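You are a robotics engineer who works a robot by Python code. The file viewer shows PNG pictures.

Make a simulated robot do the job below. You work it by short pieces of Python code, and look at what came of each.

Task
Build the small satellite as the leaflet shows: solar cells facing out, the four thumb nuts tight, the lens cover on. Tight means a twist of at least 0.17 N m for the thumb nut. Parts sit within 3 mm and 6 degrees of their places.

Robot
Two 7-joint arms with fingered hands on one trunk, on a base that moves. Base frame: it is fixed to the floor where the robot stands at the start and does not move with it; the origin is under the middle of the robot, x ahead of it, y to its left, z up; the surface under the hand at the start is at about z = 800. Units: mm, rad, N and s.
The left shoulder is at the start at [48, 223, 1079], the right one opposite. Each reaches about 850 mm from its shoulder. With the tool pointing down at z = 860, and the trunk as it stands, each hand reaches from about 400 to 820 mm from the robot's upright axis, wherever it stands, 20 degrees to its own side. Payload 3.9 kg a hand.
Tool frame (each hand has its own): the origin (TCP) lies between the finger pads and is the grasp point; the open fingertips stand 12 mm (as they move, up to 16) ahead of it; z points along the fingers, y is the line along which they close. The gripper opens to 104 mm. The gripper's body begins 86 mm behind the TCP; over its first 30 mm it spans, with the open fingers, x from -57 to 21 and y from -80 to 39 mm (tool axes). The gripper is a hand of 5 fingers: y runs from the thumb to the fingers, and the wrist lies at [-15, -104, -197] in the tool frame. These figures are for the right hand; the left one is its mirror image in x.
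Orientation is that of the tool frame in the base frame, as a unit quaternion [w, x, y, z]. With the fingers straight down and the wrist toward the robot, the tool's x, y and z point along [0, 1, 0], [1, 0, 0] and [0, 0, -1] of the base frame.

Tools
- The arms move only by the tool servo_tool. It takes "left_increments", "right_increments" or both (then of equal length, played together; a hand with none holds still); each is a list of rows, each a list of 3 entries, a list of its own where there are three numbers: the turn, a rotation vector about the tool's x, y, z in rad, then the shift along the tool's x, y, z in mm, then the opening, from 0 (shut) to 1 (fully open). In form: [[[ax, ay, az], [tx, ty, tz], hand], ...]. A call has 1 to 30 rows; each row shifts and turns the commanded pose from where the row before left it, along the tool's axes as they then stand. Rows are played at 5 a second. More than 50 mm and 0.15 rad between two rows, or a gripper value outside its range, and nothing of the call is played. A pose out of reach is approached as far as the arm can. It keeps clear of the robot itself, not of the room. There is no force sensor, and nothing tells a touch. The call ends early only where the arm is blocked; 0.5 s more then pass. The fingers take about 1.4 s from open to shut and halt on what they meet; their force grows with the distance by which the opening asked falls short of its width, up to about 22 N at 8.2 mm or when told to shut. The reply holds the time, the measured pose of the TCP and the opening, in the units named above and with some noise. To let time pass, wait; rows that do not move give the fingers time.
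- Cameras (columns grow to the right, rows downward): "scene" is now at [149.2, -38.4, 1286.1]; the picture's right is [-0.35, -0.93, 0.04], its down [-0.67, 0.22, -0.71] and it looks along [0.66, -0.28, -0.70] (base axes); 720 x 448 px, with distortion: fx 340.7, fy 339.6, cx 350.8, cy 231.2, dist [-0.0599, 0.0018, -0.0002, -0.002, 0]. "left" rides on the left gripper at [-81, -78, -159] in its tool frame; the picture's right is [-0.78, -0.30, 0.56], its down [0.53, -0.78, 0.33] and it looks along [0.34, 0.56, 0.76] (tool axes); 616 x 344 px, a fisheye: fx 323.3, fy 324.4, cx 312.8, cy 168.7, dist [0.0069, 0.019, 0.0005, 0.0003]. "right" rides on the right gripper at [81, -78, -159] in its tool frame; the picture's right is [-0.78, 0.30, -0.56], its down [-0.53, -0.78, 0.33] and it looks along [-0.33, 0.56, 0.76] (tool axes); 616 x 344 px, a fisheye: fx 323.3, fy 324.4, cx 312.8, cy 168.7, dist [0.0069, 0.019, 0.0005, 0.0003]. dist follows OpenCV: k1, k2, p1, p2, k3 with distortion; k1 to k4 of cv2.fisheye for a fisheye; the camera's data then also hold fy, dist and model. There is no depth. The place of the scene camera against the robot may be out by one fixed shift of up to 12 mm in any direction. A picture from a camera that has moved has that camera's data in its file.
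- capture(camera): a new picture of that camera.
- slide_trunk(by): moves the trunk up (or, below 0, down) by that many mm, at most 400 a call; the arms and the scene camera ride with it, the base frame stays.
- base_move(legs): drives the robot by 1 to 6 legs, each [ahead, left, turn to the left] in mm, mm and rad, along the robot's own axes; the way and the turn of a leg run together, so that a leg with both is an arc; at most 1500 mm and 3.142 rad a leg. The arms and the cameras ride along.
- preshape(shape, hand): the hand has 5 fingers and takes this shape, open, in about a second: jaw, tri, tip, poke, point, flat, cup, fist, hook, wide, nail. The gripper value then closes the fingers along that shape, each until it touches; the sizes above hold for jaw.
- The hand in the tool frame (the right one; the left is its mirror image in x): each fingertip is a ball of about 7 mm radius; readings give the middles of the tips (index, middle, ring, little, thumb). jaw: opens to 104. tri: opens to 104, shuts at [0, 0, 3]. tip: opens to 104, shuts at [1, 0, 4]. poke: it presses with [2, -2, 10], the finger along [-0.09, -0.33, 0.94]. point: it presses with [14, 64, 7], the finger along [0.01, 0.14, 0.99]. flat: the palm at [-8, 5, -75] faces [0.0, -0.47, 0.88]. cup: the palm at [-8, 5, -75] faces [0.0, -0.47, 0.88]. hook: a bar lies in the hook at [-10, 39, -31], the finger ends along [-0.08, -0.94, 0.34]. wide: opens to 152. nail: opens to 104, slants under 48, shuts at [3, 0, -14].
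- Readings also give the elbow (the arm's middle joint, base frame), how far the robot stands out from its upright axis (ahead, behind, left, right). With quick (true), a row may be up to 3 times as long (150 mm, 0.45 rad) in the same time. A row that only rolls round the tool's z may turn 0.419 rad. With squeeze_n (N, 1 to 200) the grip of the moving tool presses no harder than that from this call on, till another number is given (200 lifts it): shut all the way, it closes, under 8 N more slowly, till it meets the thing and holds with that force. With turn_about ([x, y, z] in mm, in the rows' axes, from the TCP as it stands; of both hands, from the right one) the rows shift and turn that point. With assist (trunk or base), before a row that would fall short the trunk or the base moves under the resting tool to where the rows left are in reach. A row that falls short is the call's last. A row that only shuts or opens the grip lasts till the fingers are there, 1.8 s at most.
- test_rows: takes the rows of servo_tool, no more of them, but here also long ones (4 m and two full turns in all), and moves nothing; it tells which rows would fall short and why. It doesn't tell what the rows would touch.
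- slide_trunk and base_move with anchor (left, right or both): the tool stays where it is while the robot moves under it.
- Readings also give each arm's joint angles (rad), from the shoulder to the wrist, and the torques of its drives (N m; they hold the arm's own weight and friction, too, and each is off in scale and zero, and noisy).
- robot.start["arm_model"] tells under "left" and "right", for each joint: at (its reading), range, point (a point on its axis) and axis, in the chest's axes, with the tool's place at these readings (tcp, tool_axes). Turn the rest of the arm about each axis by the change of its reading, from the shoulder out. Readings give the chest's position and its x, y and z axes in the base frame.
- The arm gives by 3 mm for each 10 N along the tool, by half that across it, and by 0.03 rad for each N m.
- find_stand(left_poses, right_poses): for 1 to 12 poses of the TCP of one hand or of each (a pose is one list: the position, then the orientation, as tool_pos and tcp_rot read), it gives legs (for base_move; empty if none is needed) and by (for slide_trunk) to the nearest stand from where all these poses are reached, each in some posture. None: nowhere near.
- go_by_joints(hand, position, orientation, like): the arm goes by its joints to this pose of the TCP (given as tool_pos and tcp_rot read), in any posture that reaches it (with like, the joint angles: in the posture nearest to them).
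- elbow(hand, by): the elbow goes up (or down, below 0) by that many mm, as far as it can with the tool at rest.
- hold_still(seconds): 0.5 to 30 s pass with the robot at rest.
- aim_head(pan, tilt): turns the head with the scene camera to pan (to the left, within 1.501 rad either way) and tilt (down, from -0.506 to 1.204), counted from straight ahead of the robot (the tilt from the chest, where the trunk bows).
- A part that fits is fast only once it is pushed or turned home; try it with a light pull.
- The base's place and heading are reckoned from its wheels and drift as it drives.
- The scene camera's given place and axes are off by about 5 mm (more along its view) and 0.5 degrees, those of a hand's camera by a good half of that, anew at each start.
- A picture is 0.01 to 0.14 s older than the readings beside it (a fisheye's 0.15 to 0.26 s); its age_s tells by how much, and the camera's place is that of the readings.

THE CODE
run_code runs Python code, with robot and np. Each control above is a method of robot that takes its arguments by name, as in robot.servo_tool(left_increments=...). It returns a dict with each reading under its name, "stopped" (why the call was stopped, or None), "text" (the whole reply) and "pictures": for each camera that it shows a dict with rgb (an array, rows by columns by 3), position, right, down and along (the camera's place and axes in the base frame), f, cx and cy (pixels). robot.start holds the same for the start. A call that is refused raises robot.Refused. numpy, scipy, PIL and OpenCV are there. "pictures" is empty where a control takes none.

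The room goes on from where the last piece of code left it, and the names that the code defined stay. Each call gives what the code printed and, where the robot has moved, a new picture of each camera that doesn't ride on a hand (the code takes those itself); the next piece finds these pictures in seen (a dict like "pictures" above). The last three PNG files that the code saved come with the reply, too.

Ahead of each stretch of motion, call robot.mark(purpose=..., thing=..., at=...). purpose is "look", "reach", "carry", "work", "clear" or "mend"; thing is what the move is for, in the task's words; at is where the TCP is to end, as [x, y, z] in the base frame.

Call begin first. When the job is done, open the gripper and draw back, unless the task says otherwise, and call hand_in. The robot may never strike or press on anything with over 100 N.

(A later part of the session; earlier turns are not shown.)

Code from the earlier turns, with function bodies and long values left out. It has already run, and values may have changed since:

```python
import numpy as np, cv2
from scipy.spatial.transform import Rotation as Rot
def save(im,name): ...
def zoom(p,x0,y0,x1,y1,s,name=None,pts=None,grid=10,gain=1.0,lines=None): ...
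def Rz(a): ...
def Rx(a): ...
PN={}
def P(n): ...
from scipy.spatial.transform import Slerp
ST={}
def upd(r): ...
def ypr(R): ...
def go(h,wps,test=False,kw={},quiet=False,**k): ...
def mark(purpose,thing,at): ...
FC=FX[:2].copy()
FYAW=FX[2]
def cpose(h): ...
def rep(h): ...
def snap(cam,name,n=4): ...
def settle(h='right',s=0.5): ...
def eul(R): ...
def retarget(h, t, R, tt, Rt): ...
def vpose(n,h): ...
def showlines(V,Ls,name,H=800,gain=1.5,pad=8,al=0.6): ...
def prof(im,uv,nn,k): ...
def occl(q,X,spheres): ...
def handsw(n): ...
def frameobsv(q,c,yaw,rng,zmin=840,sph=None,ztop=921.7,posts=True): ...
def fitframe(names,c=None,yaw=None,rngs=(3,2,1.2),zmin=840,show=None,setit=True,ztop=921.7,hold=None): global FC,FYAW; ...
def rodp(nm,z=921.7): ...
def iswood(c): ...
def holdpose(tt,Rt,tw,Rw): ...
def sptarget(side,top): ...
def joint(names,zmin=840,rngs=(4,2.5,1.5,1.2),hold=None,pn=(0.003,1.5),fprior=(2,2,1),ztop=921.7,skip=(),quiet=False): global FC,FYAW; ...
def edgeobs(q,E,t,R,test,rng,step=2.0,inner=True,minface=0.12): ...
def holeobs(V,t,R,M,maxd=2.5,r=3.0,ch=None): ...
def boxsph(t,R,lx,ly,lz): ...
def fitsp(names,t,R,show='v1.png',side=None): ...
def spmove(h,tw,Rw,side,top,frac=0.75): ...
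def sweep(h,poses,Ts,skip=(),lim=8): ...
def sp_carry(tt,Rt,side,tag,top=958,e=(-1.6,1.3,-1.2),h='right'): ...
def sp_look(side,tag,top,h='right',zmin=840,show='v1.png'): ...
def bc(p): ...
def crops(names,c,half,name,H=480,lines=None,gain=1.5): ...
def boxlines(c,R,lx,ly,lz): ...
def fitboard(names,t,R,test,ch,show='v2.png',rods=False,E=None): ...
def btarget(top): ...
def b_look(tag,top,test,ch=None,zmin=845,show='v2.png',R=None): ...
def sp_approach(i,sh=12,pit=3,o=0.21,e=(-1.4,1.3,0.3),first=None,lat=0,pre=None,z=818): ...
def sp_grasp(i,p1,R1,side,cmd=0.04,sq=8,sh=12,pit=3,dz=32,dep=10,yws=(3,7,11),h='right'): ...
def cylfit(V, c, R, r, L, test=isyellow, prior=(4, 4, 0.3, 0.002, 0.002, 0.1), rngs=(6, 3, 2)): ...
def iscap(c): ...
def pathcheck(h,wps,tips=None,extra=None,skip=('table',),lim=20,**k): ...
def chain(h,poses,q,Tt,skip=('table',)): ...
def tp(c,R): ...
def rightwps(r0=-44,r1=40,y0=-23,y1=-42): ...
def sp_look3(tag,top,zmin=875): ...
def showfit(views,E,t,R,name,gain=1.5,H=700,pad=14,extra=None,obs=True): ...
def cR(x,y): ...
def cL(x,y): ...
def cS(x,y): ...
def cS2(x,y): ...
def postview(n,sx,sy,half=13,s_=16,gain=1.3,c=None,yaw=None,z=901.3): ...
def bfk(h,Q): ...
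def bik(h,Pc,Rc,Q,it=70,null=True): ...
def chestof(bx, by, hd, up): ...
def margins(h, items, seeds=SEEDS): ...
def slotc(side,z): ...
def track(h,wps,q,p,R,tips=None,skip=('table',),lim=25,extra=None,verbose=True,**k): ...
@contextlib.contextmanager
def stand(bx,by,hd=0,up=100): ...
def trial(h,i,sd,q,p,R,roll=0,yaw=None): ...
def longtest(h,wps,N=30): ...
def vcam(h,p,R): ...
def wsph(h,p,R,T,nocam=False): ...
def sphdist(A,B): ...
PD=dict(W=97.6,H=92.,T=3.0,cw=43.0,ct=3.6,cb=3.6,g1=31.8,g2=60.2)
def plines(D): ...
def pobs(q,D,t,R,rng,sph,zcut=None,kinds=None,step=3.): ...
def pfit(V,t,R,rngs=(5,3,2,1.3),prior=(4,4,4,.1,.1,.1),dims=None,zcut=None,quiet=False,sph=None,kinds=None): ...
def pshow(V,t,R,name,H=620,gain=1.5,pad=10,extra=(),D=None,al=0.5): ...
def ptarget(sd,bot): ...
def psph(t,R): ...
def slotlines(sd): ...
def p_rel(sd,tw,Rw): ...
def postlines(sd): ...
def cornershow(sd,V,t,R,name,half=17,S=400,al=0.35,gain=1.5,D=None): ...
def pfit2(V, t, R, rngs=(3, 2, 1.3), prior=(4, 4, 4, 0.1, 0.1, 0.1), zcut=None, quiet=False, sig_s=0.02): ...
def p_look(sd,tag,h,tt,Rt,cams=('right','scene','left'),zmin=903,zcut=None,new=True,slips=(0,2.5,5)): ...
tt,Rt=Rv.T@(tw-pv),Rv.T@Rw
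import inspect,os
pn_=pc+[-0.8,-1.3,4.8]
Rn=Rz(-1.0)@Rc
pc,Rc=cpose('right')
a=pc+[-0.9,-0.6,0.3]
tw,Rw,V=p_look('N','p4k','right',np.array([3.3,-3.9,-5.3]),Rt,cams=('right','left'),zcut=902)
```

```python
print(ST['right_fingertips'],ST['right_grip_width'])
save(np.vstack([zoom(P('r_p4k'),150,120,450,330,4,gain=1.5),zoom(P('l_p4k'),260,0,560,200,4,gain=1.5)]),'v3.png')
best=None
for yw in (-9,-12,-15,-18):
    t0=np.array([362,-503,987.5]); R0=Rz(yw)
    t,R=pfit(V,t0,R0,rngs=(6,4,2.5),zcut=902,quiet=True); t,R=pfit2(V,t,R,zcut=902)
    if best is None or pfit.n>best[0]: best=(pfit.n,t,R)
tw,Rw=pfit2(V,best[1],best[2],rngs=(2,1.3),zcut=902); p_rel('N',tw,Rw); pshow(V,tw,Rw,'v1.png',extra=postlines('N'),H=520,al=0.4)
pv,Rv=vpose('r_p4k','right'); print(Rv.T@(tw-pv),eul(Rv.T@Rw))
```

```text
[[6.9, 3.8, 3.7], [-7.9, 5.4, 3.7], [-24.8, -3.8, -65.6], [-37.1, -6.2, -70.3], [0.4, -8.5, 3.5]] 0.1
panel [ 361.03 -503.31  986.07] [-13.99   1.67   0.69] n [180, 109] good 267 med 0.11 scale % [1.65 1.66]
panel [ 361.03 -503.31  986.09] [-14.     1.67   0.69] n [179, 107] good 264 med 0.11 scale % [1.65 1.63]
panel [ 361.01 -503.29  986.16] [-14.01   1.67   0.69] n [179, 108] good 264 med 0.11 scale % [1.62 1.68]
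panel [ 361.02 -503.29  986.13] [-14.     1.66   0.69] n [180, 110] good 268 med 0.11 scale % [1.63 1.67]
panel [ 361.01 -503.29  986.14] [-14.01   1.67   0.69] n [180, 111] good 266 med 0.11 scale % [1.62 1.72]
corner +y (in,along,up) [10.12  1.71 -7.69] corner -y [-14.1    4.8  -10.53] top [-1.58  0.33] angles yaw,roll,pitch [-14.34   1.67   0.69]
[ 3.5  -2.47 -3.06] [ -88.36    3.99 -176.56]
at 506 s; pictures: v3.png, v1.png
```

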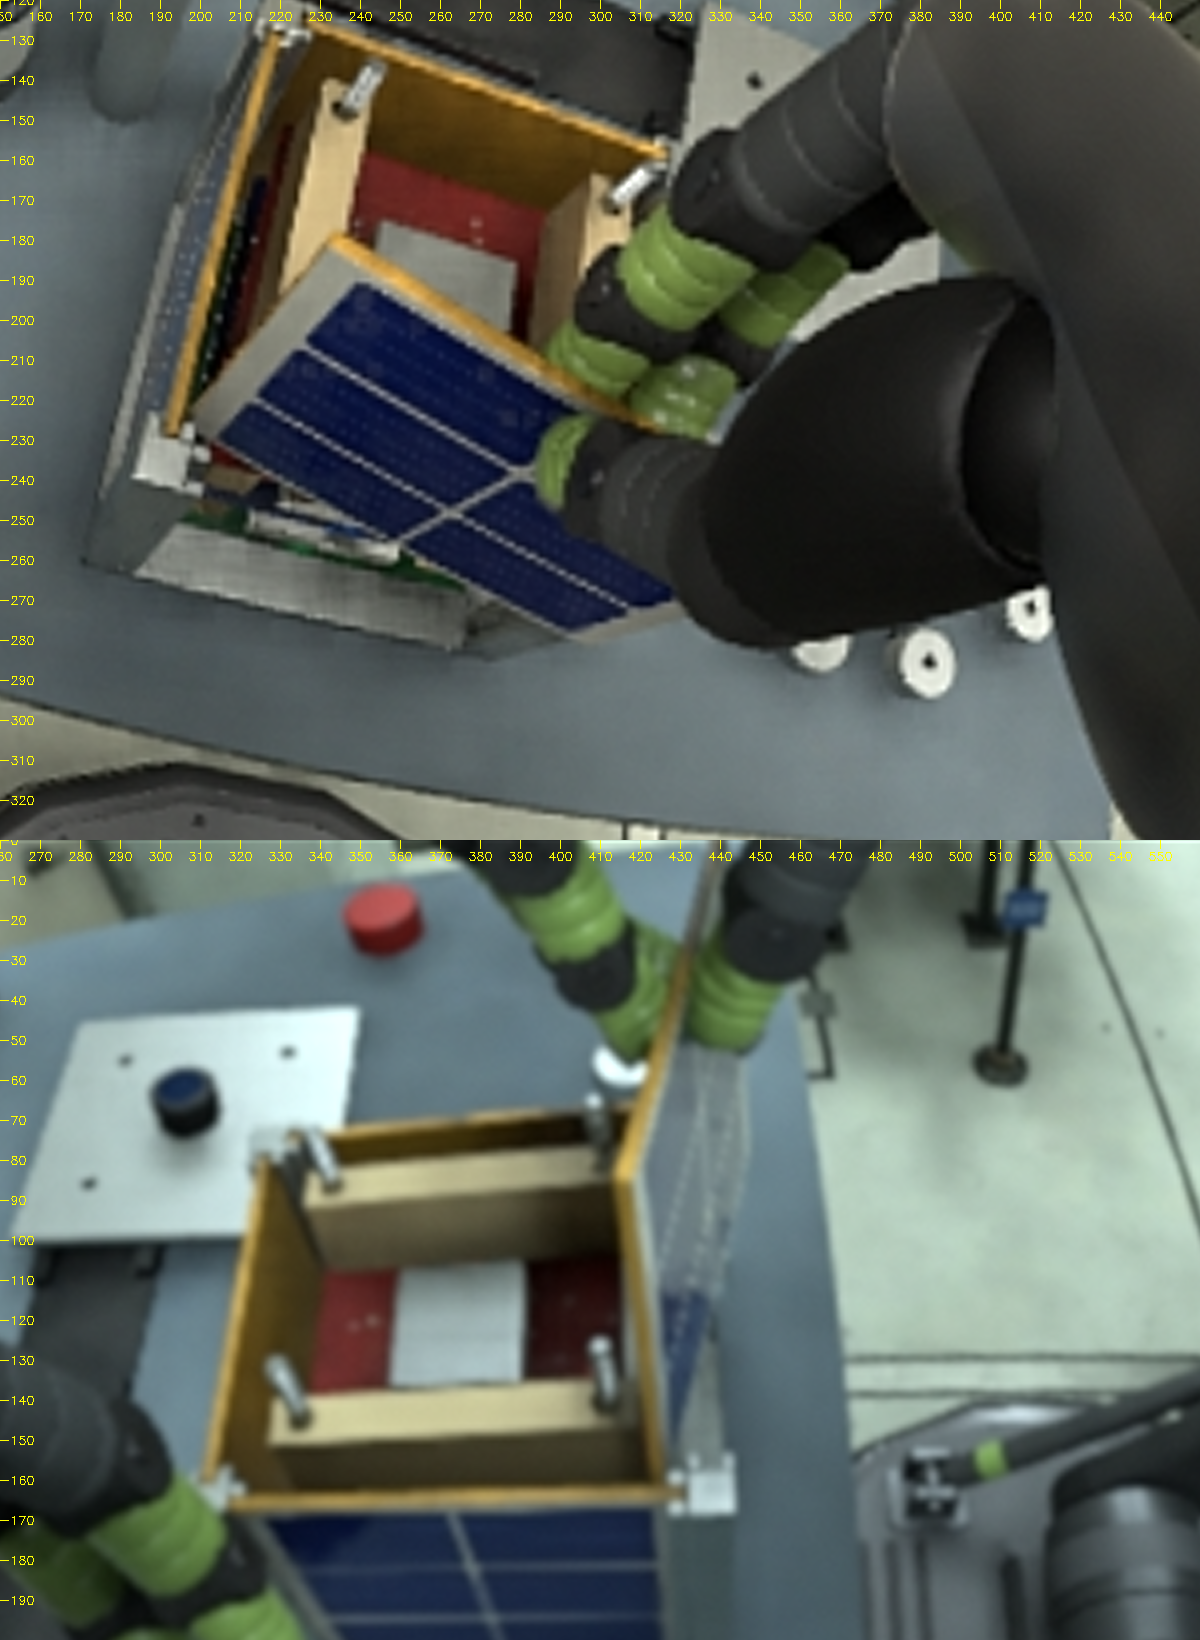

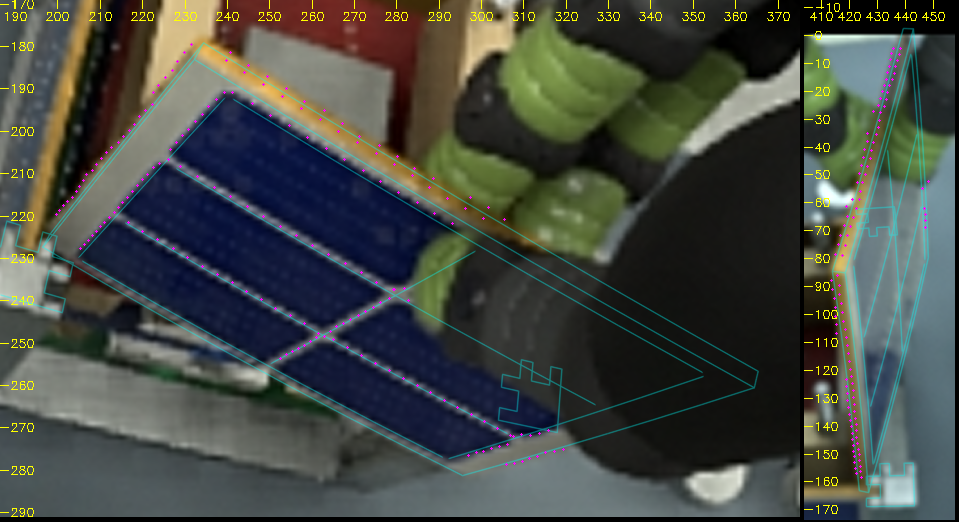

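```python
pc,Rc=cpose('right')
mark('mend','fourth solar panel',[364,-502,996])
t2,R2=ptarget('N',901.3+4.5)
tw_=tw+[0,0,1.0]
p2,Rn=retarget('right',tw_,Rz(eul(Rw)[0]),t2,R2)
print(pc,p2,ypr(Rn))
wps=[(pc+[0,0,13],Rc,None,4),(p2,Rn,None,4)]
pathcheck('right',wps,w=0.06,blend=2)
go('right',wps,w=0.06,blend=2,kw={'squeeze_n':14.5}); settle('right'); print(ST['right_fingertips'])
tt=np.array([3.5,-2.5,-4.3]); Rt=Rv.T@Rw
tw,Rw,V=p_look('N','p4l','right',tt,Rt,cams=('right','left'))
```

```text
[ 363.3  -502.45  982.39] [ 364.6  -502.23  995.04] [ 1.87  5.74 -2.49]
10 rows; margin 0.12 err 0.0 end elbow [ 431. -775. 1245.] q [ 1.81 -0.13 -1.65  2.16  1.09 -1.74  2.29] {}
right t 508.7 pos [ 365.6  -503.94  995.1 ] ypr [ 2.08  5.47 -2.7 ] w 0.1 meas-cmd [ 1.   -1.71  0.06] [-0.27 -0.21  0.19] stopped None q [1.819, -0.143, -1.663, 2.15, 1.094, -1.738, 2.292]
right t 509.2 pos [ 365.6  -503.94  995.  ] ypr [ 1.92  5.47 -2.69] w 0.1 meas-cmd [ 1.   -1.71 -0.04] [-0.27 -0.2   0.02] stopped None q [1.819, -0.143, -1.663, 2.15, 1.094, -1.738, 2.293]
[[8.6, 4.6, 3.2], [-10.0, 7.3, 3.8], [-24.8, -3.8, -65.6], [-37.1, -6.2, -70.3], [-2.8, -7.0, 2.6]]
frame [ 417.11 -502.61    0.62] [('r_p4l', 70, 5, [-5.4, -0.0, -3.3, 0.8, -0.3, -0.4]), ('l_p4l', 51, 3, [1.4, 3.2, 0.8, 0.4, -1.1, -0.5])]
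vision [ 366.22 -504.85  994.46] [ 1.74  5.25 -2.75] vis-cmd [ 1.62 -2.62 -0.58] [-0.49 -0.27 -0.16]
panel [ 364.28 -504.77  998.14] [2.52 0.51 0.8 ] n [108, 41] good 97 med 0.17 scale % [-0.84 -0.68]
in tool [ 0.47 -1.76 -3.74] [ -91.01    4.69 -176.36]
corner +y (in,along,up) [-1.12 -0.82  3.29] corner -y [ 2.12 -0.76  2.41] top [ 1.85 -1.59] angles yaw,roll,pitch [1.9  0.51 0.8 ]
at 509 s; pictures: scene, v1.png, v2.png
```

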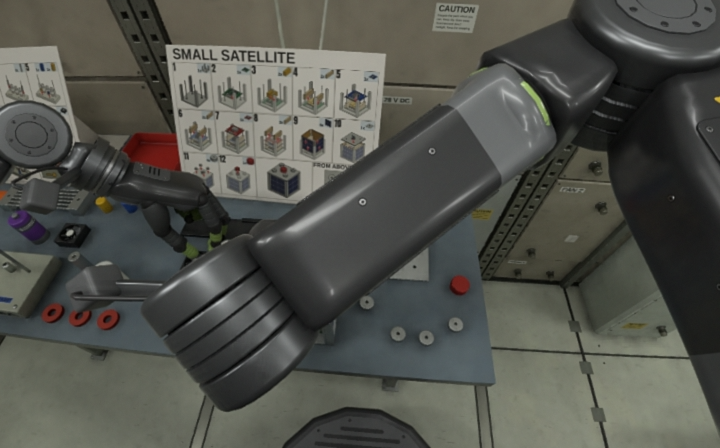

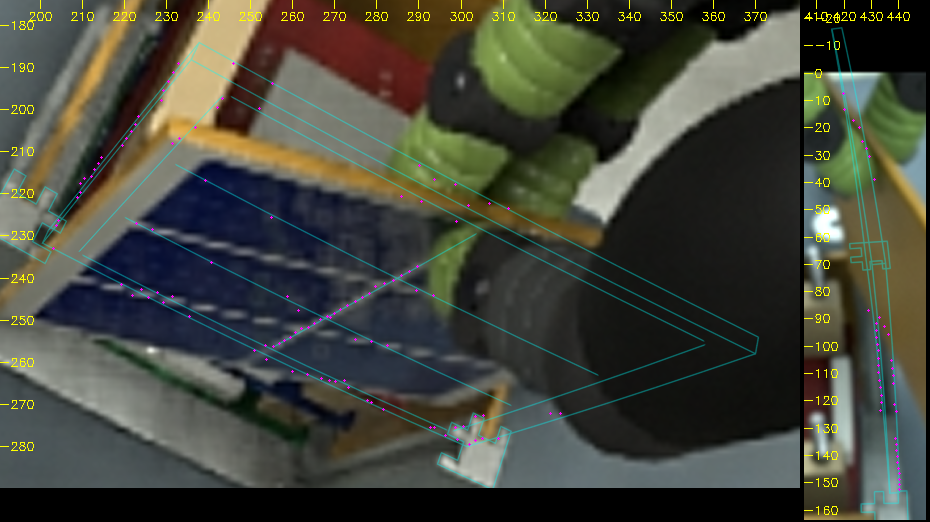

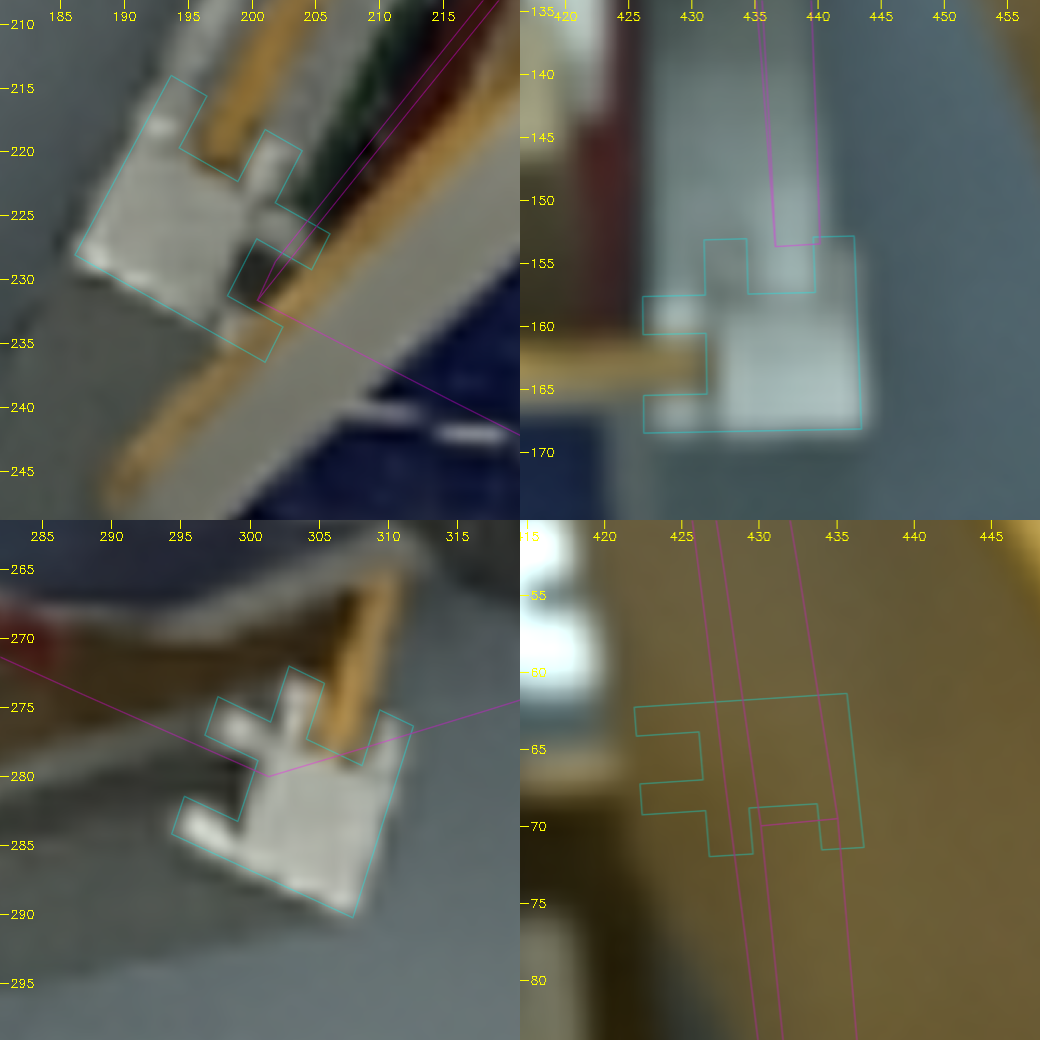

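```python
def p_multi(V,t0,yaws,zcut=None):
    best=None
    for yw in yaws:
        for rl in (0,):
            try:
                t,R=pfit(V,t0,Rz(yw),rngs=(6,4,2.5),zcut=zcut,quiet=True); t,R=pfit2(V,t,R,zcut=zcut,quiet=True)
            except Exception as e: continue
            if best is None or pfit.n>best[0]: best=(pfit.n,t,R)
    tw,Rw=pfit2(V,best[1],best[2],rngs=(2,1.3),zcut=zcut); p_rel('N',tw,Rw); pshow(V,tw,Rw,'v1.png',extra=postlines('N'),H=520,al=0.4)
    pv,Rv=vpose(V[0]['name'],'right'); print('in tool',Rv.T@(tw-pv),eul(Rv.T@Rw)); return tw,Rw
tw,Rw=p_multi(V,np.array([363,-503,999.]),(8,11,14,17,20))
save(np.vstack([zoom(P('r_p4l'),150,120,450,330,4,gain=1.5),zoom(P('l_p4l'),260,0,560,200,4,gain=1.5)]),'v3.png')
print(FC,FYAW)
```

```text
panel [ 362.76 -503.49 1001.02] [17.78  4.09  2.96] n [234, 93] good 280 med 0.12 scale % [ 0.21 -3.07]
corner +y (in,along,up) [-20.67   2.38   9.58] corner -y [8.12 6.97 2.6 ] top [ 0.35 -0.29] angles yaw,roll,pitch [17.16  4.09  2.96]
in tool [ 2.05 -3.11 -6.56] [-106.03    0.19 -172.94]
[ 417.11 -502.61] 0.6209378537597956
at 509 s; pictures: v1.png, v3.png
```

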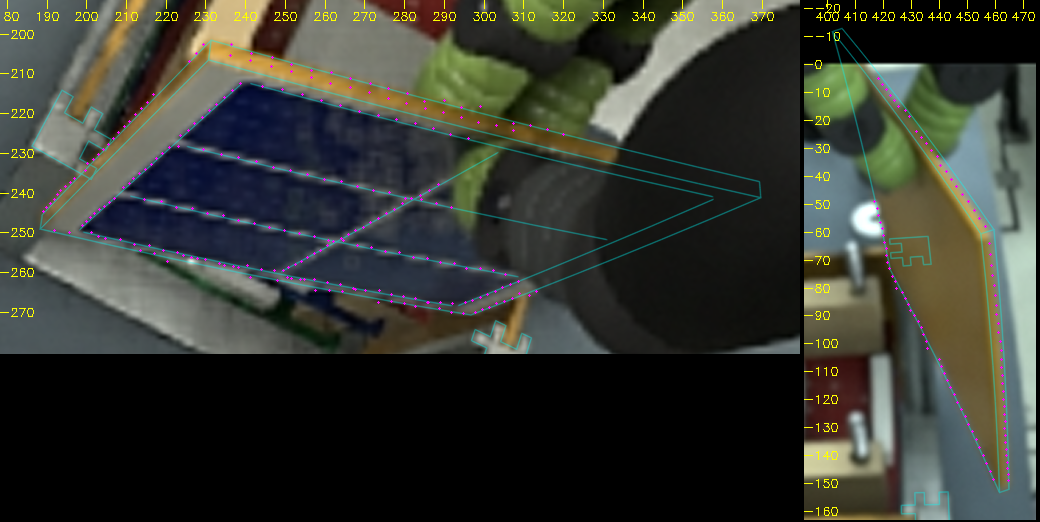

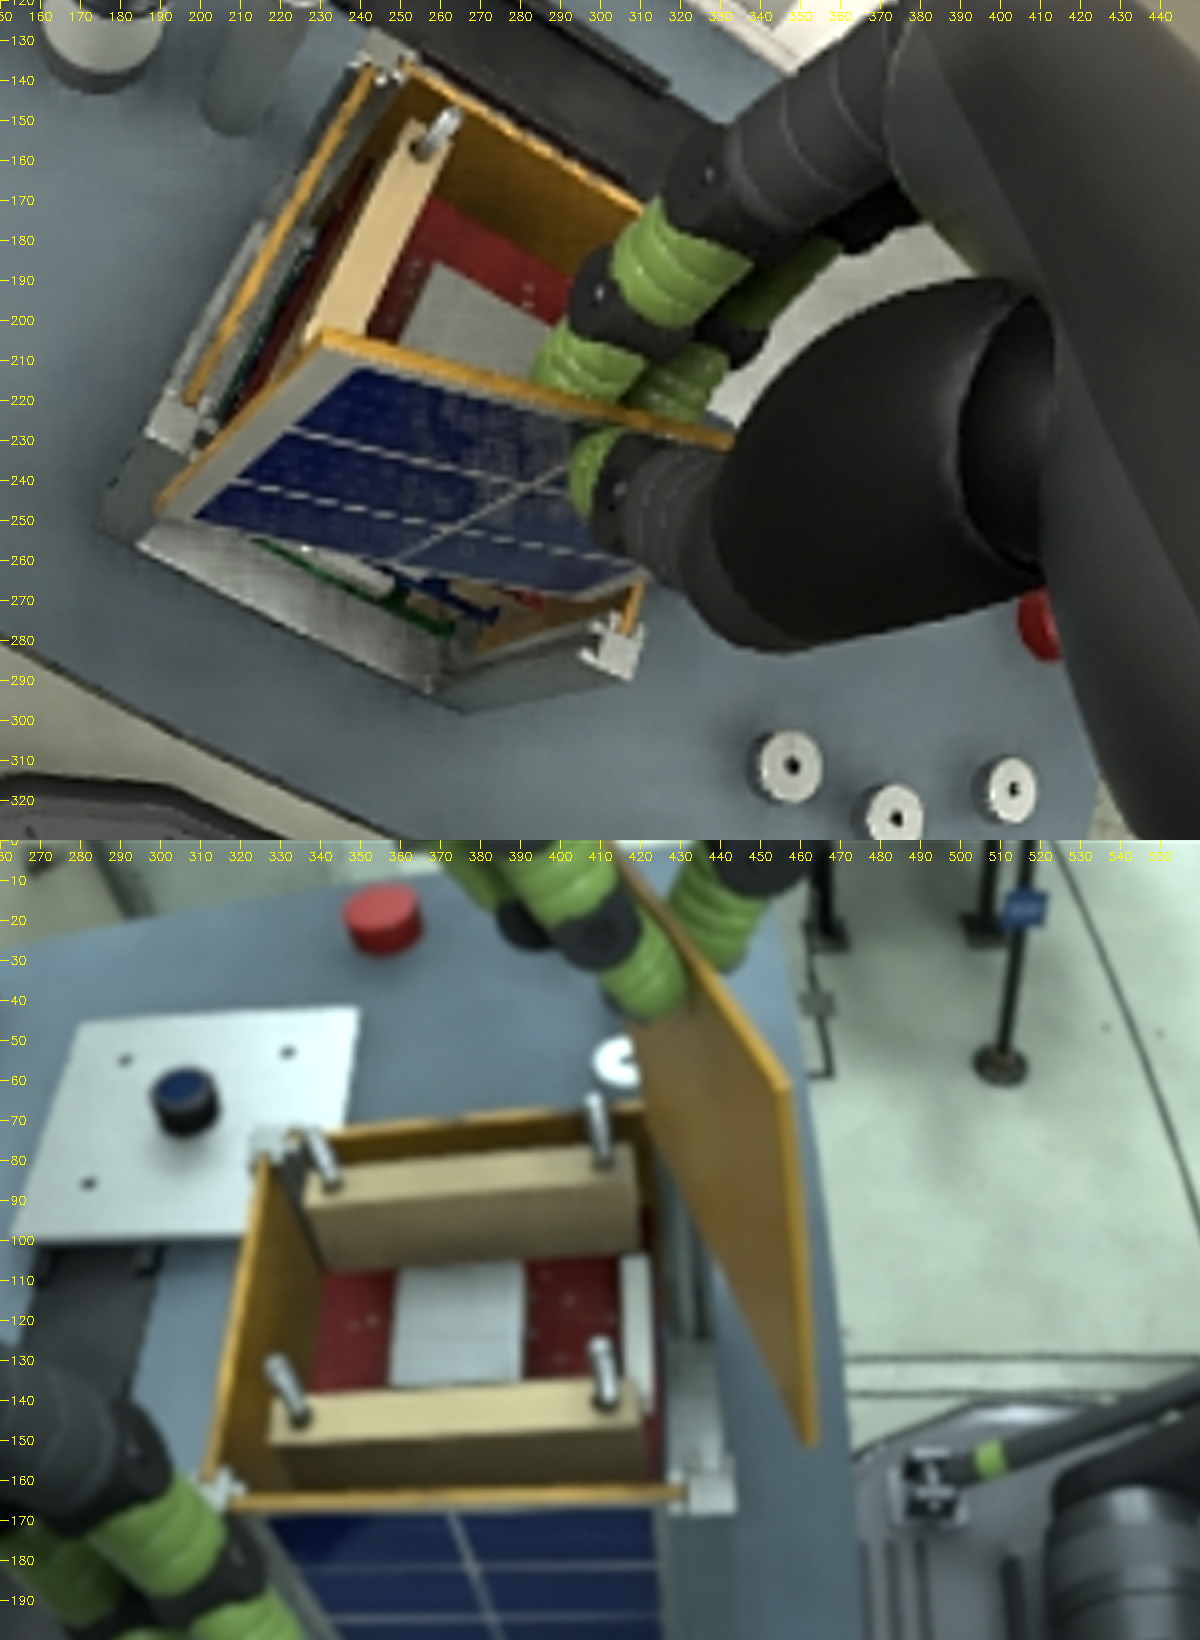

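```python
def inhand(tag,t0,R0):
    snap('right',tag,2); PN.pop(tag,None); pv,Rv=vpose(tag,'right'); q=P(tag)
    t,R=pfit([q],pv+Rv@t0,Rv@R0,prior=(2,2,0.3,.05,.05,.05),rngs=(5,3,2,1.3),quiet=True)
    print(ST['t'],ST['right_fingertips'][:2],ST['right_fingertips'][4],'n',pfit.n,Rv.T@(t-pv),eul(Rv.T@R)); return Rv.T@(t-pv),Rv.T@R
pv,Rv=vpose('r_p4l','right'); tt=Rv.T@(tw-pv); Rt=Rv.T@Rw
a,b=tt,Rt
for k in range(3):
    upd(robot.hold_still(seconds=0.5)); a,b=inhand('r_tmp',a,b)
```

```text
509.7 [[9.7, 3.9, 3.5], [-11.4, 6.0, 4.2]] [-2.8, -7.0, 2.6] n 59 [ 1.28 -1.35 -6.58] [-103.33   -1.38 -171.29]
510.2 [[8.0, 5.5, 4.4], [-7.6, 5.7, 4.4]] [-1.7, -6.4, 2.1] n 215 [ 3.7  -3.19 -6.46] [ -94.54    3.08 -174.92]
510.8 [[8.0, 5.5, 4.4], [-7.6, 5.7, 4.4]] [-1.7, -6.4, 2.1] n 214 [ 3.8  -3.22 -6.49] [ -94.32    3.12 -174.98]
at 511 s; pictures: scene
```

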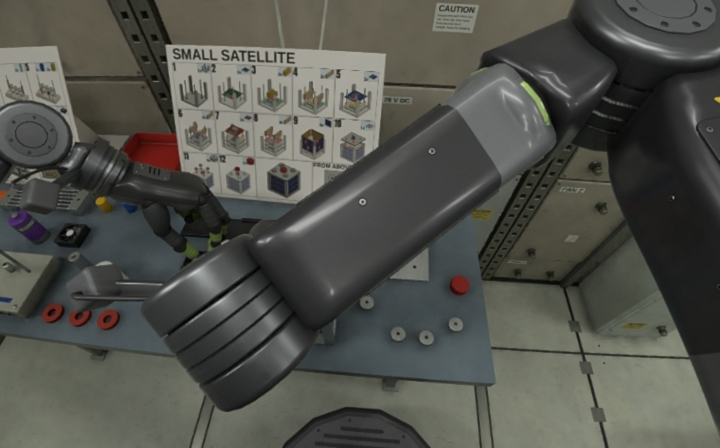

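```python
for k in range(3):
    upd(robot.hold_still(seconds=0.6)); a,b=inhand('r_tmp',a,b)
tt,Rt=a,b
tw,Rw,V=p_look('N','p4m','right',tt,Rt,cams=('right','left'),slips=(0,))
```

```text
511.4 [[8.0, 5.5, 4.4], [-7.6, 5.7, 4.4]] [-0.4, -6.4, 3.5] n 210 [ 4.01 -3.3  -6.49] [ -93.51    3.1  -175.29]
511.9 [[8.0, 5.5, 4.4], [-7.6, 5.7, 4.4]] [-0.4, -6.4, 3.5] n 199 [ 4.2  -3.3  -6.46] [ -92.97    3.29 -175.64]
512.5 [[8.0, 5.5, 4.4], [-7.6, 5.7, 4.4]] [-0.4, -6.4, 3.5] n 201 [ 4.2  -3.3  -6.45] [ -92.97    3.29 -175.65]
frame [ 417.   -502.39    0.71] [('r_p4m', 74, 5, [-6.5, 0.1, -3.3, 0.8, 0.0, -0.7]), ('l_p4m', 52, 4, [0.6, 3.1, 1.3, 0.2, -1.0, -0.8])]
vision [ 366.29 -504.71  994.17] [ 1.72  5.18 -2.74] vis-cmd [ 1.69 -2.48 -0.88] [-0.55 -0.27 -0.17]
panel [ 363.09 -501.49  999.69] [4.7  1.86 1.51] n [240, 140] good 323 med 0.11 scale % [ 0.39 -2.44]
in tool [ 3.81 -2.85 -5.35] [ -93.13    3.17 -175.48]
corner +y (in,along,up) [-5.29  4.29  6.06] corner -y [1.5  4.58 2.89] top [0.8  1.57] angles yaw,roll,pitch [3.98 1.86 1.51]
at 513 s; pictures: scene, v1.png, v2.png
```

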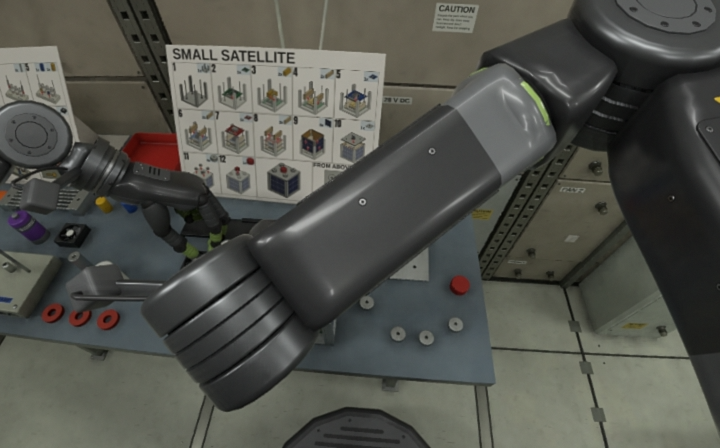

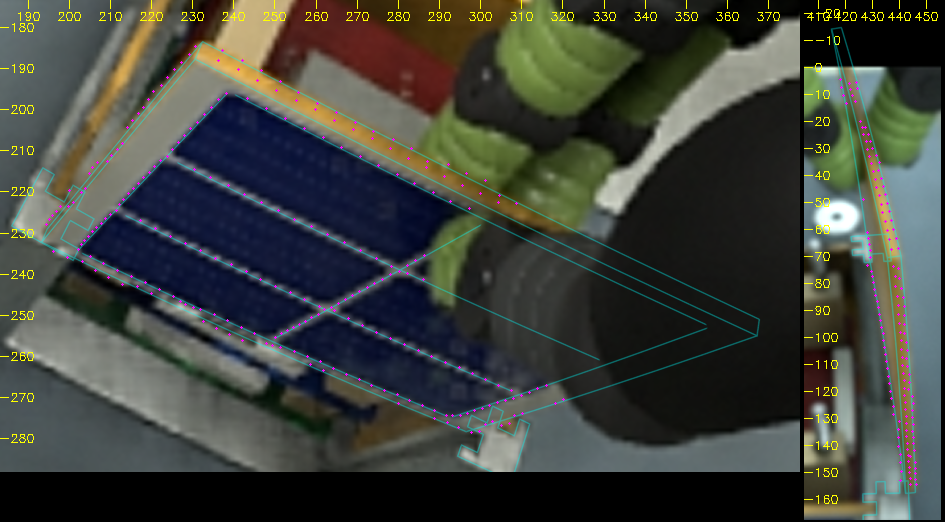

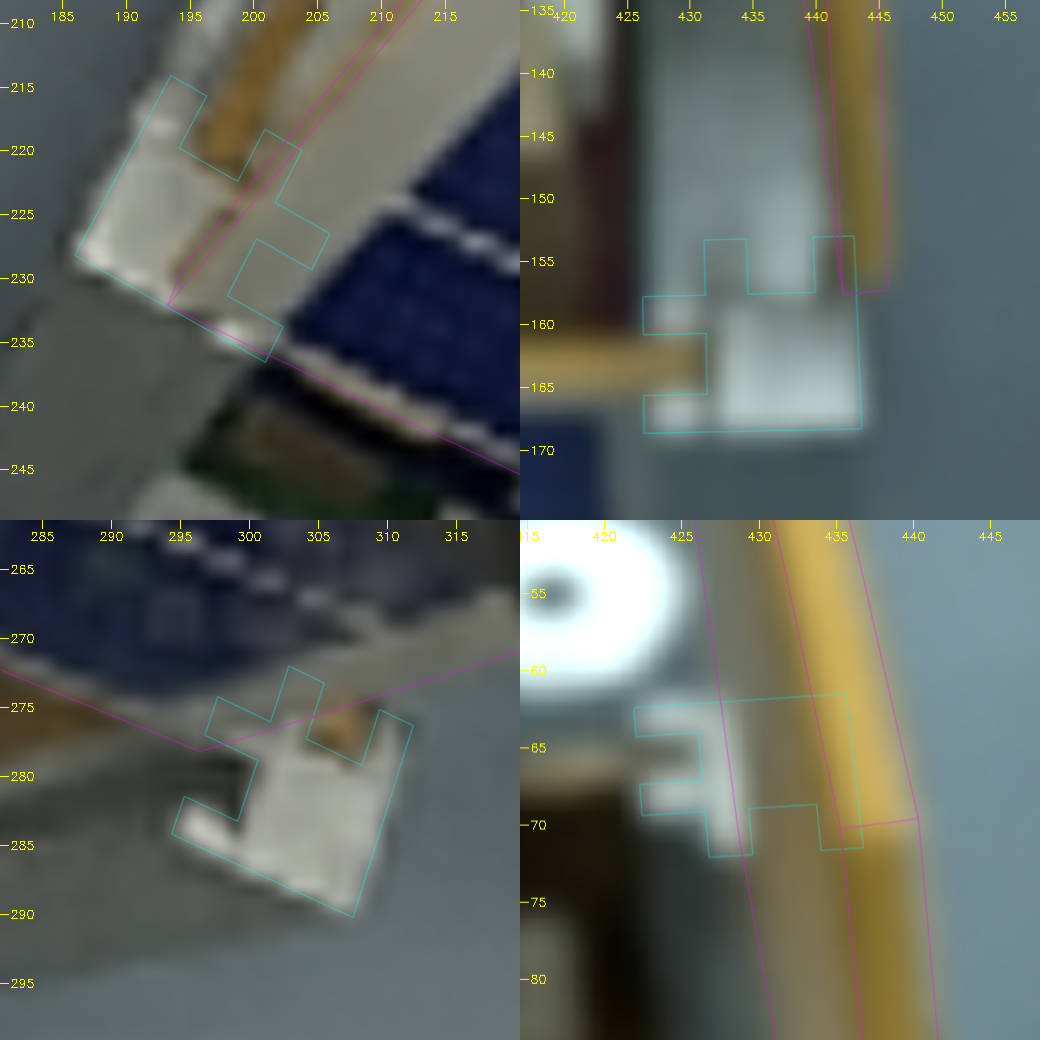

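```python
mark('carry','fourth solar panel',[365,-503,905])
t2,R2=ptarget('N',901.3+2.3)
p2,Rn=retarget('right',tw,Rw,t2,R2); pc,Rc=cpose('right'); print(pc,p2,ypr(Rn))
go('right',[(p2,Rn,None,2)],w=0.03); settle('right',0.6); print(ST['right_fingertips'])
pv,Rv=vpose('r_p4m','right'); tt=Rv.T@(tw-pv); Rt=Rv.T@Rw
tw,Rw,V=p_look('N','p4n','right',tt,Rt,cams=('right','left'),slips=(0,))
```

```text
[ 364.6  -502.23  995.04] [ 363.89 -504.06  993.02] [-2.    3.96 -4.1 ]
right t 513.7 pos [ 363.6  -506.44  993.6 ] ypr [-1.96  4.13 -4.15] w 0.1 meas-cmd [-0.29 -2.38  0.58] [ 0.16 -0.05  0.04] stopped None q [1.822, -0.188, -1.672, 2.128, 1.121, -1.803, 2.358]
right t 514.3 pos [ 363.7  -506.34  993.6 ] ypr [-1.96  4.04 -4.07] w 0.1 meas-cmd [-0.19 -2.28  0.58] [0.08 0.03 0.04] stopped None q [1.822, -0.188, -1.672, 2.128, 1.121, -1.803, 2.356]
[[9.2, 6.2, 4.0], [-6.2, 4.7, 3.0], [-24.8, -3.8, -65.6], [-37.1, -6.2, -70.3], [2.3, -7.9, 3.3]]
frame [ 417.21 -502.8     0.46] [('r_p4n', 77, 5, [-2.0, -1.4, -1.5, 1.0, 0.2, -1.1]), ('l_p4n', 53, 4, [0.9, 3.2, 1.4, 0.2, -1.2, -0.6])]
vision [ 365.17 -508.05  992.45] [-2.05  3.89 -4.16] vis-cmd [ 1.28 -3.99 -0.57] [-0.07 -0.06 -0.06]
panel [ 363.46 -504.87  998.23] [-7.56  1.19 -0.  ] n [152, 97] good 202 med 0.14 scale % [ -4.44 -12.84]
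in tool [ 3.51 -1.41 -5.67] [ -84.7     3.07 -176.23]
corner +y (in,along,up) [ 8.04 -0.18  3.96] corner -y [-5.61  0.8   1.93] top [ 0.94 -1.63] angles yaw,roll,pitch [-8.02  1.19 -0.  ]
at 514 s; pictures: scene, v1.png, v2.png
```

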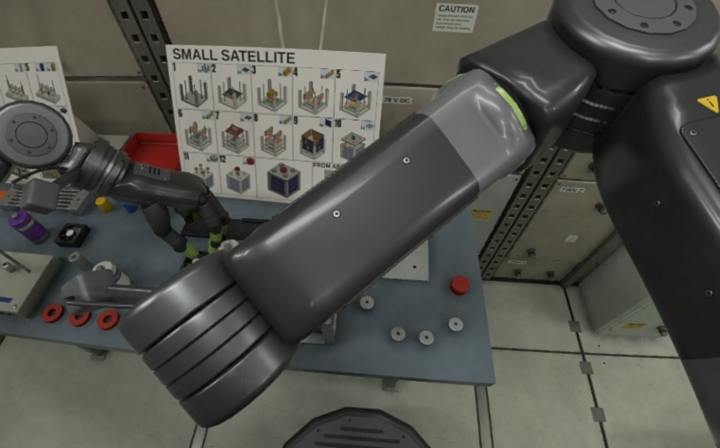

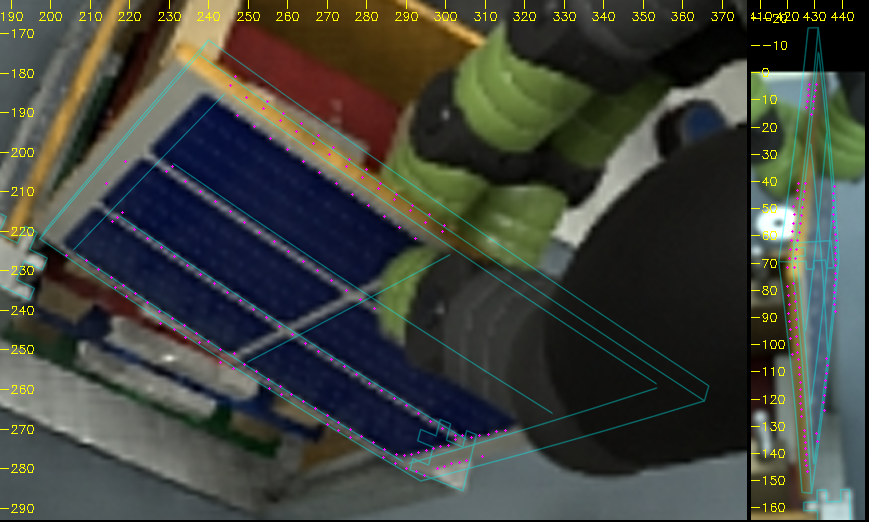

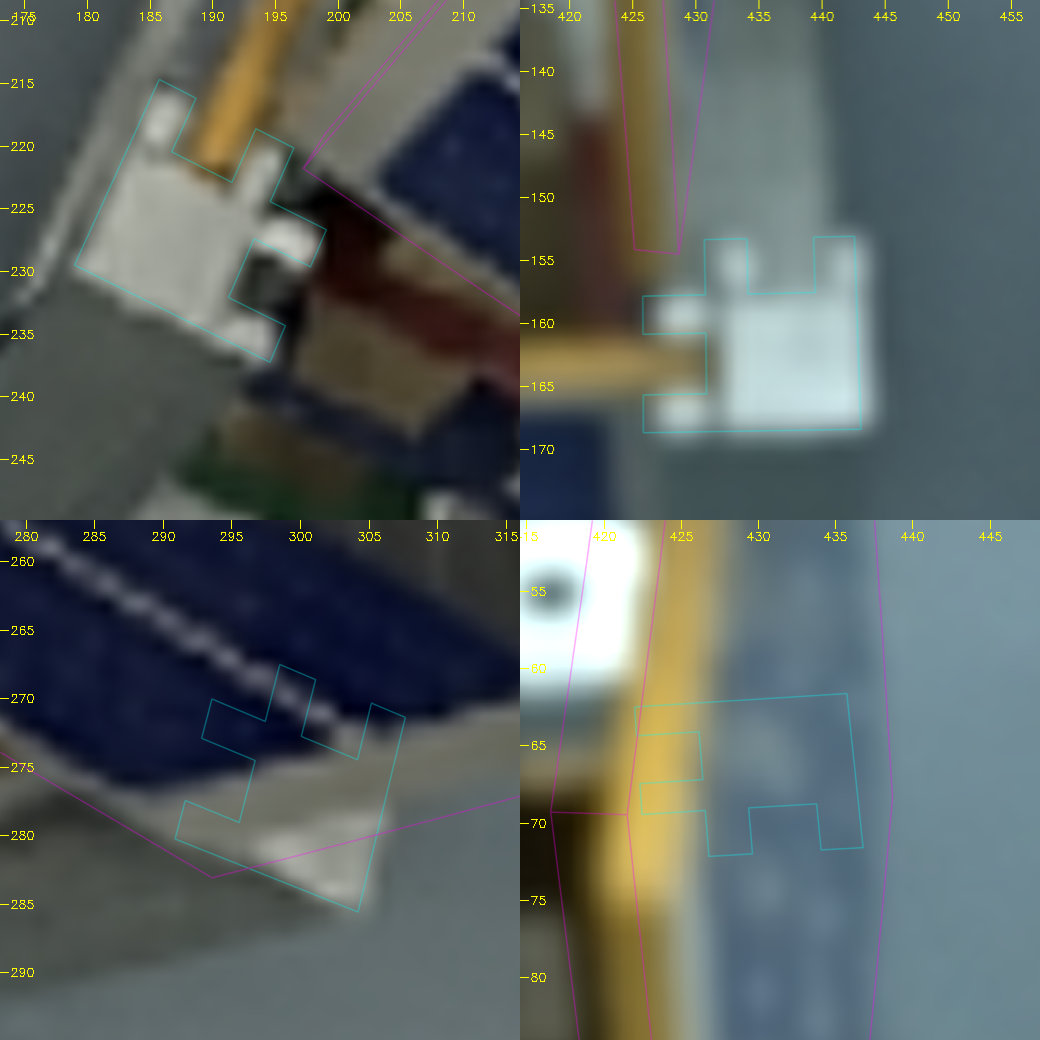

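```python
def inhand(tag,t0,R0,ys=(0,-5,5,-10,10)):
    snap('right',tag,1); PN.pop(tag,None); pv,Rv=vpose(tag,'right'); q=P(tag); best=None
    for y in ys:
        try: t,R=pfit([q],pv+Rv@t0,Rz(y)@Rv@R0,prior=(2,2,0.3,.05,.05,.05),rngs=(5,3,2,1.3),quiet=True)
        except Exception: continue
        if best is None or pfit.n>best[0]: best=(pfit.n,t,R)
        if pfit.n>190: break
    n,t,R=best
    print(ST['t'],ST['right_fingertips'][:2],ST['right_fingertips'][4],ST['right_grip_width'],'n',n,Rv.T@(t-pv),eul(Rv.T@R)); return Rv.T@(t-pv),Rv.T@R
a,b=inhand('r_tmp',np.array([4,-3.3,-6.4]),Rot.from_euler('ZXY',[-87,3.2,-175.6],degrees=True).as_matrix())
for k in range(5):
    upd(robot.hold_still(seconds=0.5)); a,b=inhand('r_tmp',a,b)
```

```text
514.3 [[9.2, 6.2, 4.0], [-6.2, 4.7, 3.0]] [2.3, -7.9, 3.3] 0.1 n 206 [ 6.67 -3.76 -6.26] [ -84.75    3.14 -177.92]
514.8 [[9.2, 6.2, 4.0], [-6.2, 4.7, 3.0]] [2.3, -7.9, 3.3] 0.1 n 212 [ 6.72 -3.71 -6.28] [ -83.92    3.36 -178.16]
515.3 [[9.2, 6.2, 4.0], [-6.2, 4.7, 3.0]] [2.3, -7.9, 3.3] 0.1 n 211 [ 6.64 -3.73 -6.33] [ -84.25    3.29 -178.17]
515.8 [[9.2, 6.2, 4.0], [-6.2, 4.7, 3.0]] [2.3, -7.9, 3.3] 0.1 n 207 [ 6.65 -3.73 -6.35] [ -84.24    3.32 -178.16]
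516.4 [[9.2, 6.2, 4.0], [-6.2, 4.7, 3.0]] [0.4, -7.7, 2.7] 0.1 n 218 [ 6.42 -3.69 -6.34] [ -85.1     2.28 -177.75]
516.9 [[9.2, 6.2, 4.0], [-6.2, 4.7, 3.0]] [0.4, -7.7, 2.7] 0.1 n 218 [ 6.4  -3.67 -6.32] [ -85.11    2.26 -177.74]
at 517 s; pictures: scene
```

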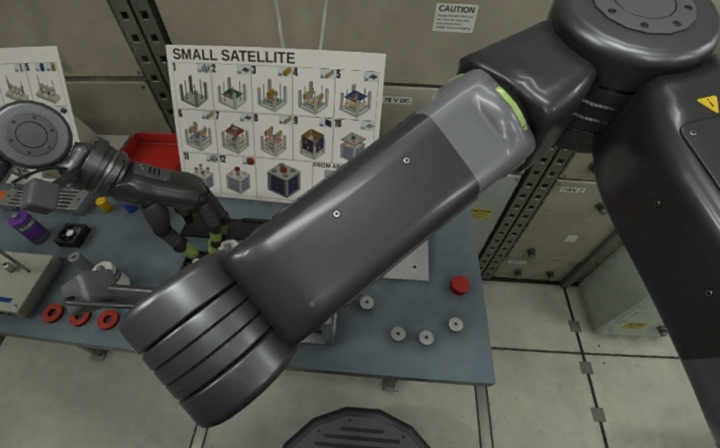

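```python
tt=a+[-0.4,0.4,1.1]; Rt=b
tw,Rw,V=p_look('N','p4o','right',tt,Rt,cams=('right','left'),slips=(0,))
def ptarget2(roll,upL):
    # pose with the left lower corner centred in its slot, upL above the post top
    Rf=Rz(FYAW); R=Rf@Rx(roll); cL=slotc('N',901.3+upL)+Rf@[0,48.75,0]
    return cL-R@[0,PD['W']/2,-PD['H']],R
t2,R2=ptarget2(-3,1.8); p_rel('N',t2,R2); p2,Rn=retarget('right',tw,Rw,t2,R2); print(cpose('right')[0],p2,ypr(Rn)); pathcheck('right',[(p2,Rn,None,2)],w=0.03)
```

```text
frame [ 417.14 -502.85    0.53] [('r_p4o', 78, 5, [-1.8, -0.2, -1.1, 1.2, 0.1, -0.8]), ('l_p4o', 59, 4, [1.7, 2.9, 0.5, 0.5, -1.6, -0.7])]
vision [ 365.21 -508.01  992.65] [-2.02  3.91 -4.08] vis-cmd [ 1.32 -3.94 -0.37] [-0.05  0.02 -0.02]
panel [ 362.06 -502.36  997.42] [-6.98  2.   -1.34] n [237, 126] good 331 med 0.11 scale % [ 0.58 -1.55]
in tool [ 5.85 -3.03 -4.6 ] [ -85.19    2.24 -177.61]
corner +y (in,along,up) [8.63 3.52 3.91] corner -y [-4.16  4.42  0.49] top [-0.37  1.  ] angles yaw,roll,pitch [-7.52  2.   -1.34]
corner +y (in,along,up) [ 0.   -0.15  1.8 ] corner -y [ 0.   -0.02  6.92] top [0.   4.84] angles yaw,roll,pitch [-0. -3.  0.]
[ 363.89 -504.06  993.02] [ 364.34 -500.35  995.23] [ 5.46 -0.91 -2.33]
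7 rows; margin 0.21 err 0.0 end elbow [ 425. -762. 1254.] q [ 1.85 -0.18 -1.65  2.1   1.15 -1.75  2.17] {}
at 517 s; pictures: v1.png, v2.png
```

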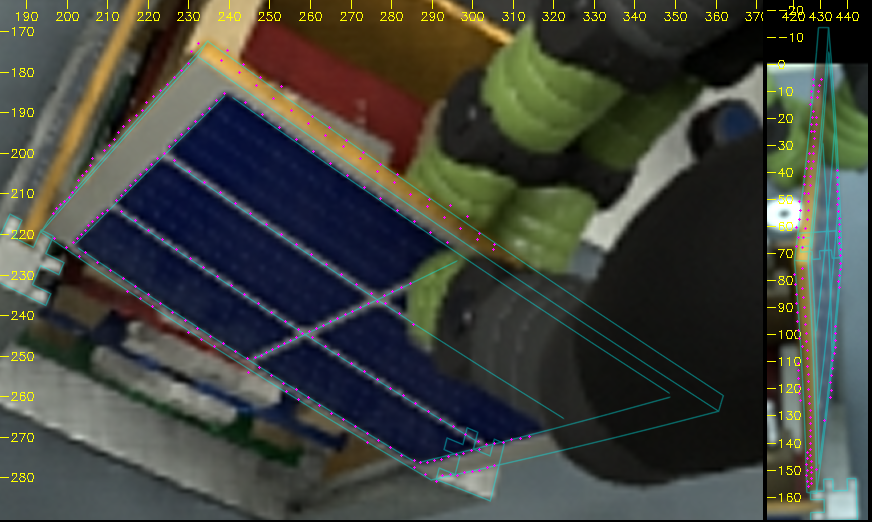

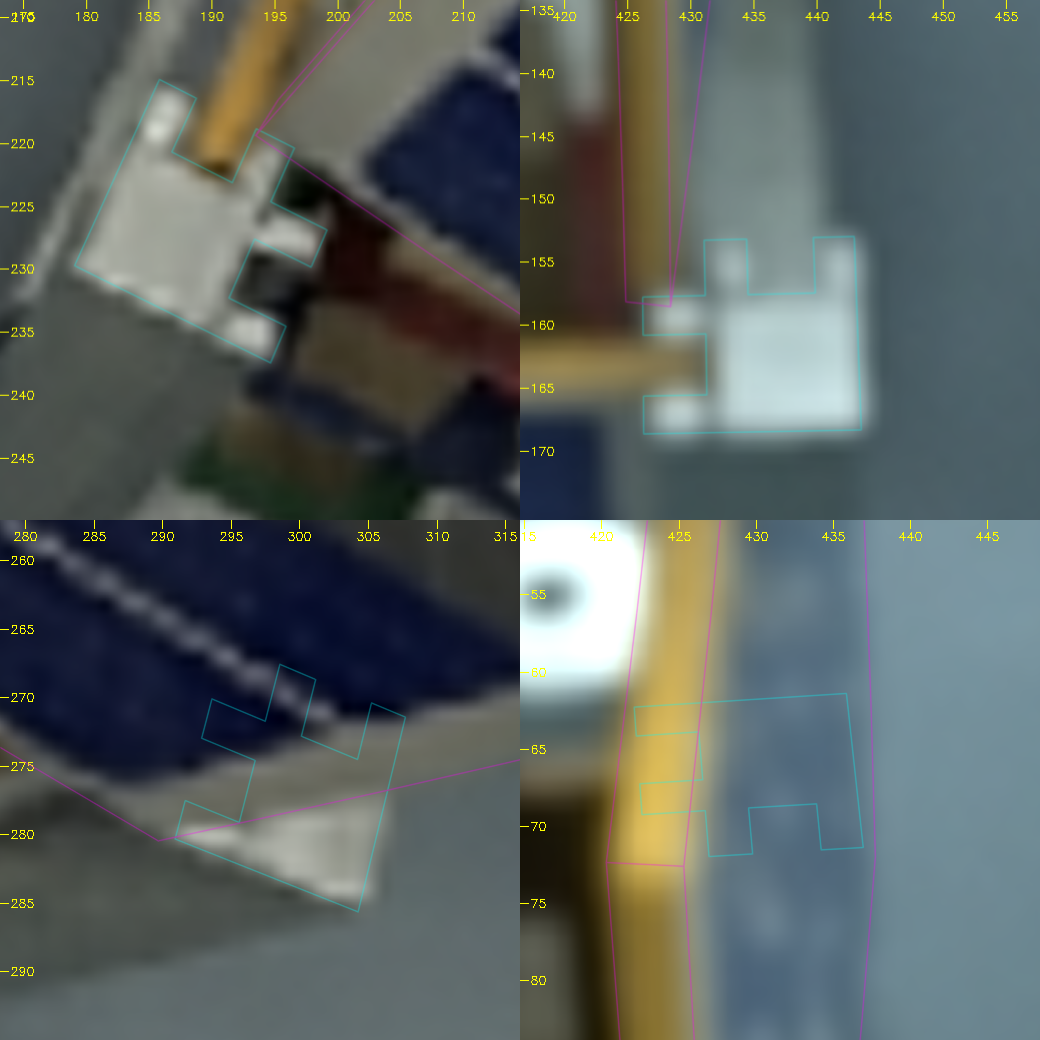

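```python
t2,R2=ptarget2(-3,2.6); p2,Rn=retarget('right',tw,Rw,t2,R2); pc,Rc=cpose('right')
mid=(pc+p2)/2+[0,0,1.5]; Rm=Slerp([0,1],Rot.from_matrix([Rc,Rn]))(0.4).as_matrix()
go('right',[(mid,Rm,None,2),(p2,Rn,None,2)],w=0.025,blend=2); settle('right',0.6)
a,b=inhand('r_tmp',a,b); tt=a+[-0.4,0.4,1.1]; Rt=b
tw,Rw,V=p_look('N','p4p','right',tt,Rt,cams=('right','left'),slips=(0,))
```

```text
right t 518.9 pos [ 364.3  -502.54  995.8 ] ypr [ 5.5  -0.76 -2.24] w 0.1 meas-cmd [-0.04 -2.19 -0.23] [0.14 0.11 0.04] stopped None q [1.84, -0.18, -1.656, 2.098, 1.148, -1.751, 2.168]
right t 519.5 pos [ 364.4  -502.54  995.8 ] ypr [ 5.42 -0.76 -2.4 ] w 0.1 meas-cmd [ 0.06 -2.19 -0.23] [ 0.15 -0.05 -0.04] stopped None q [1.84, -0.18, -1.656, 2.098, 1.147, -1.751, 2.169]
519.5 [[9.2, 6.2, 4.0], [-6.4, 5.0, 3.1]] [0.4, -7.7, 2.7] 0.1 n 216 [ 5.83 -3.59 -6.34] [ -86.25    2.1  -177.35]
frame [ 417.12 -502.95    0.62] [('r_p4p', 73, 5, [-2.2, -1.4, -2.4, 1.5, -0.4, -1.2]), ('l_p4p', 55, 4, [1.7, 3.7, 1.4, 0.5, -1.7, -0.5])]
vision [ 365.08 -504.3   995.3 ] [ 5.4  -0.91 -2.46] vis-cmd [ 0.75 -3.94 -0.73] [ 0.01 -0.13 -0.06]
panel [ 361.81 -499.48  999.24] [ 1.83 -2.71  0.49] n [237, 137] good 323 med 0.14 scale % [ 0.7 -5. ]
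in tool [ 5.05 -2.63 -4.14] [ -86.52    1.95 -176.99]
corner +y (in,along,up) [-2.32 -0.45  1.74] corner -y [-0.25 -0.32  6.36] top [-0.57  4.07] angles yaw,roll,pitch [ 1.22 -2.71  0.49]
at 520 s; pictures: scene, v1.png, v2.png
```

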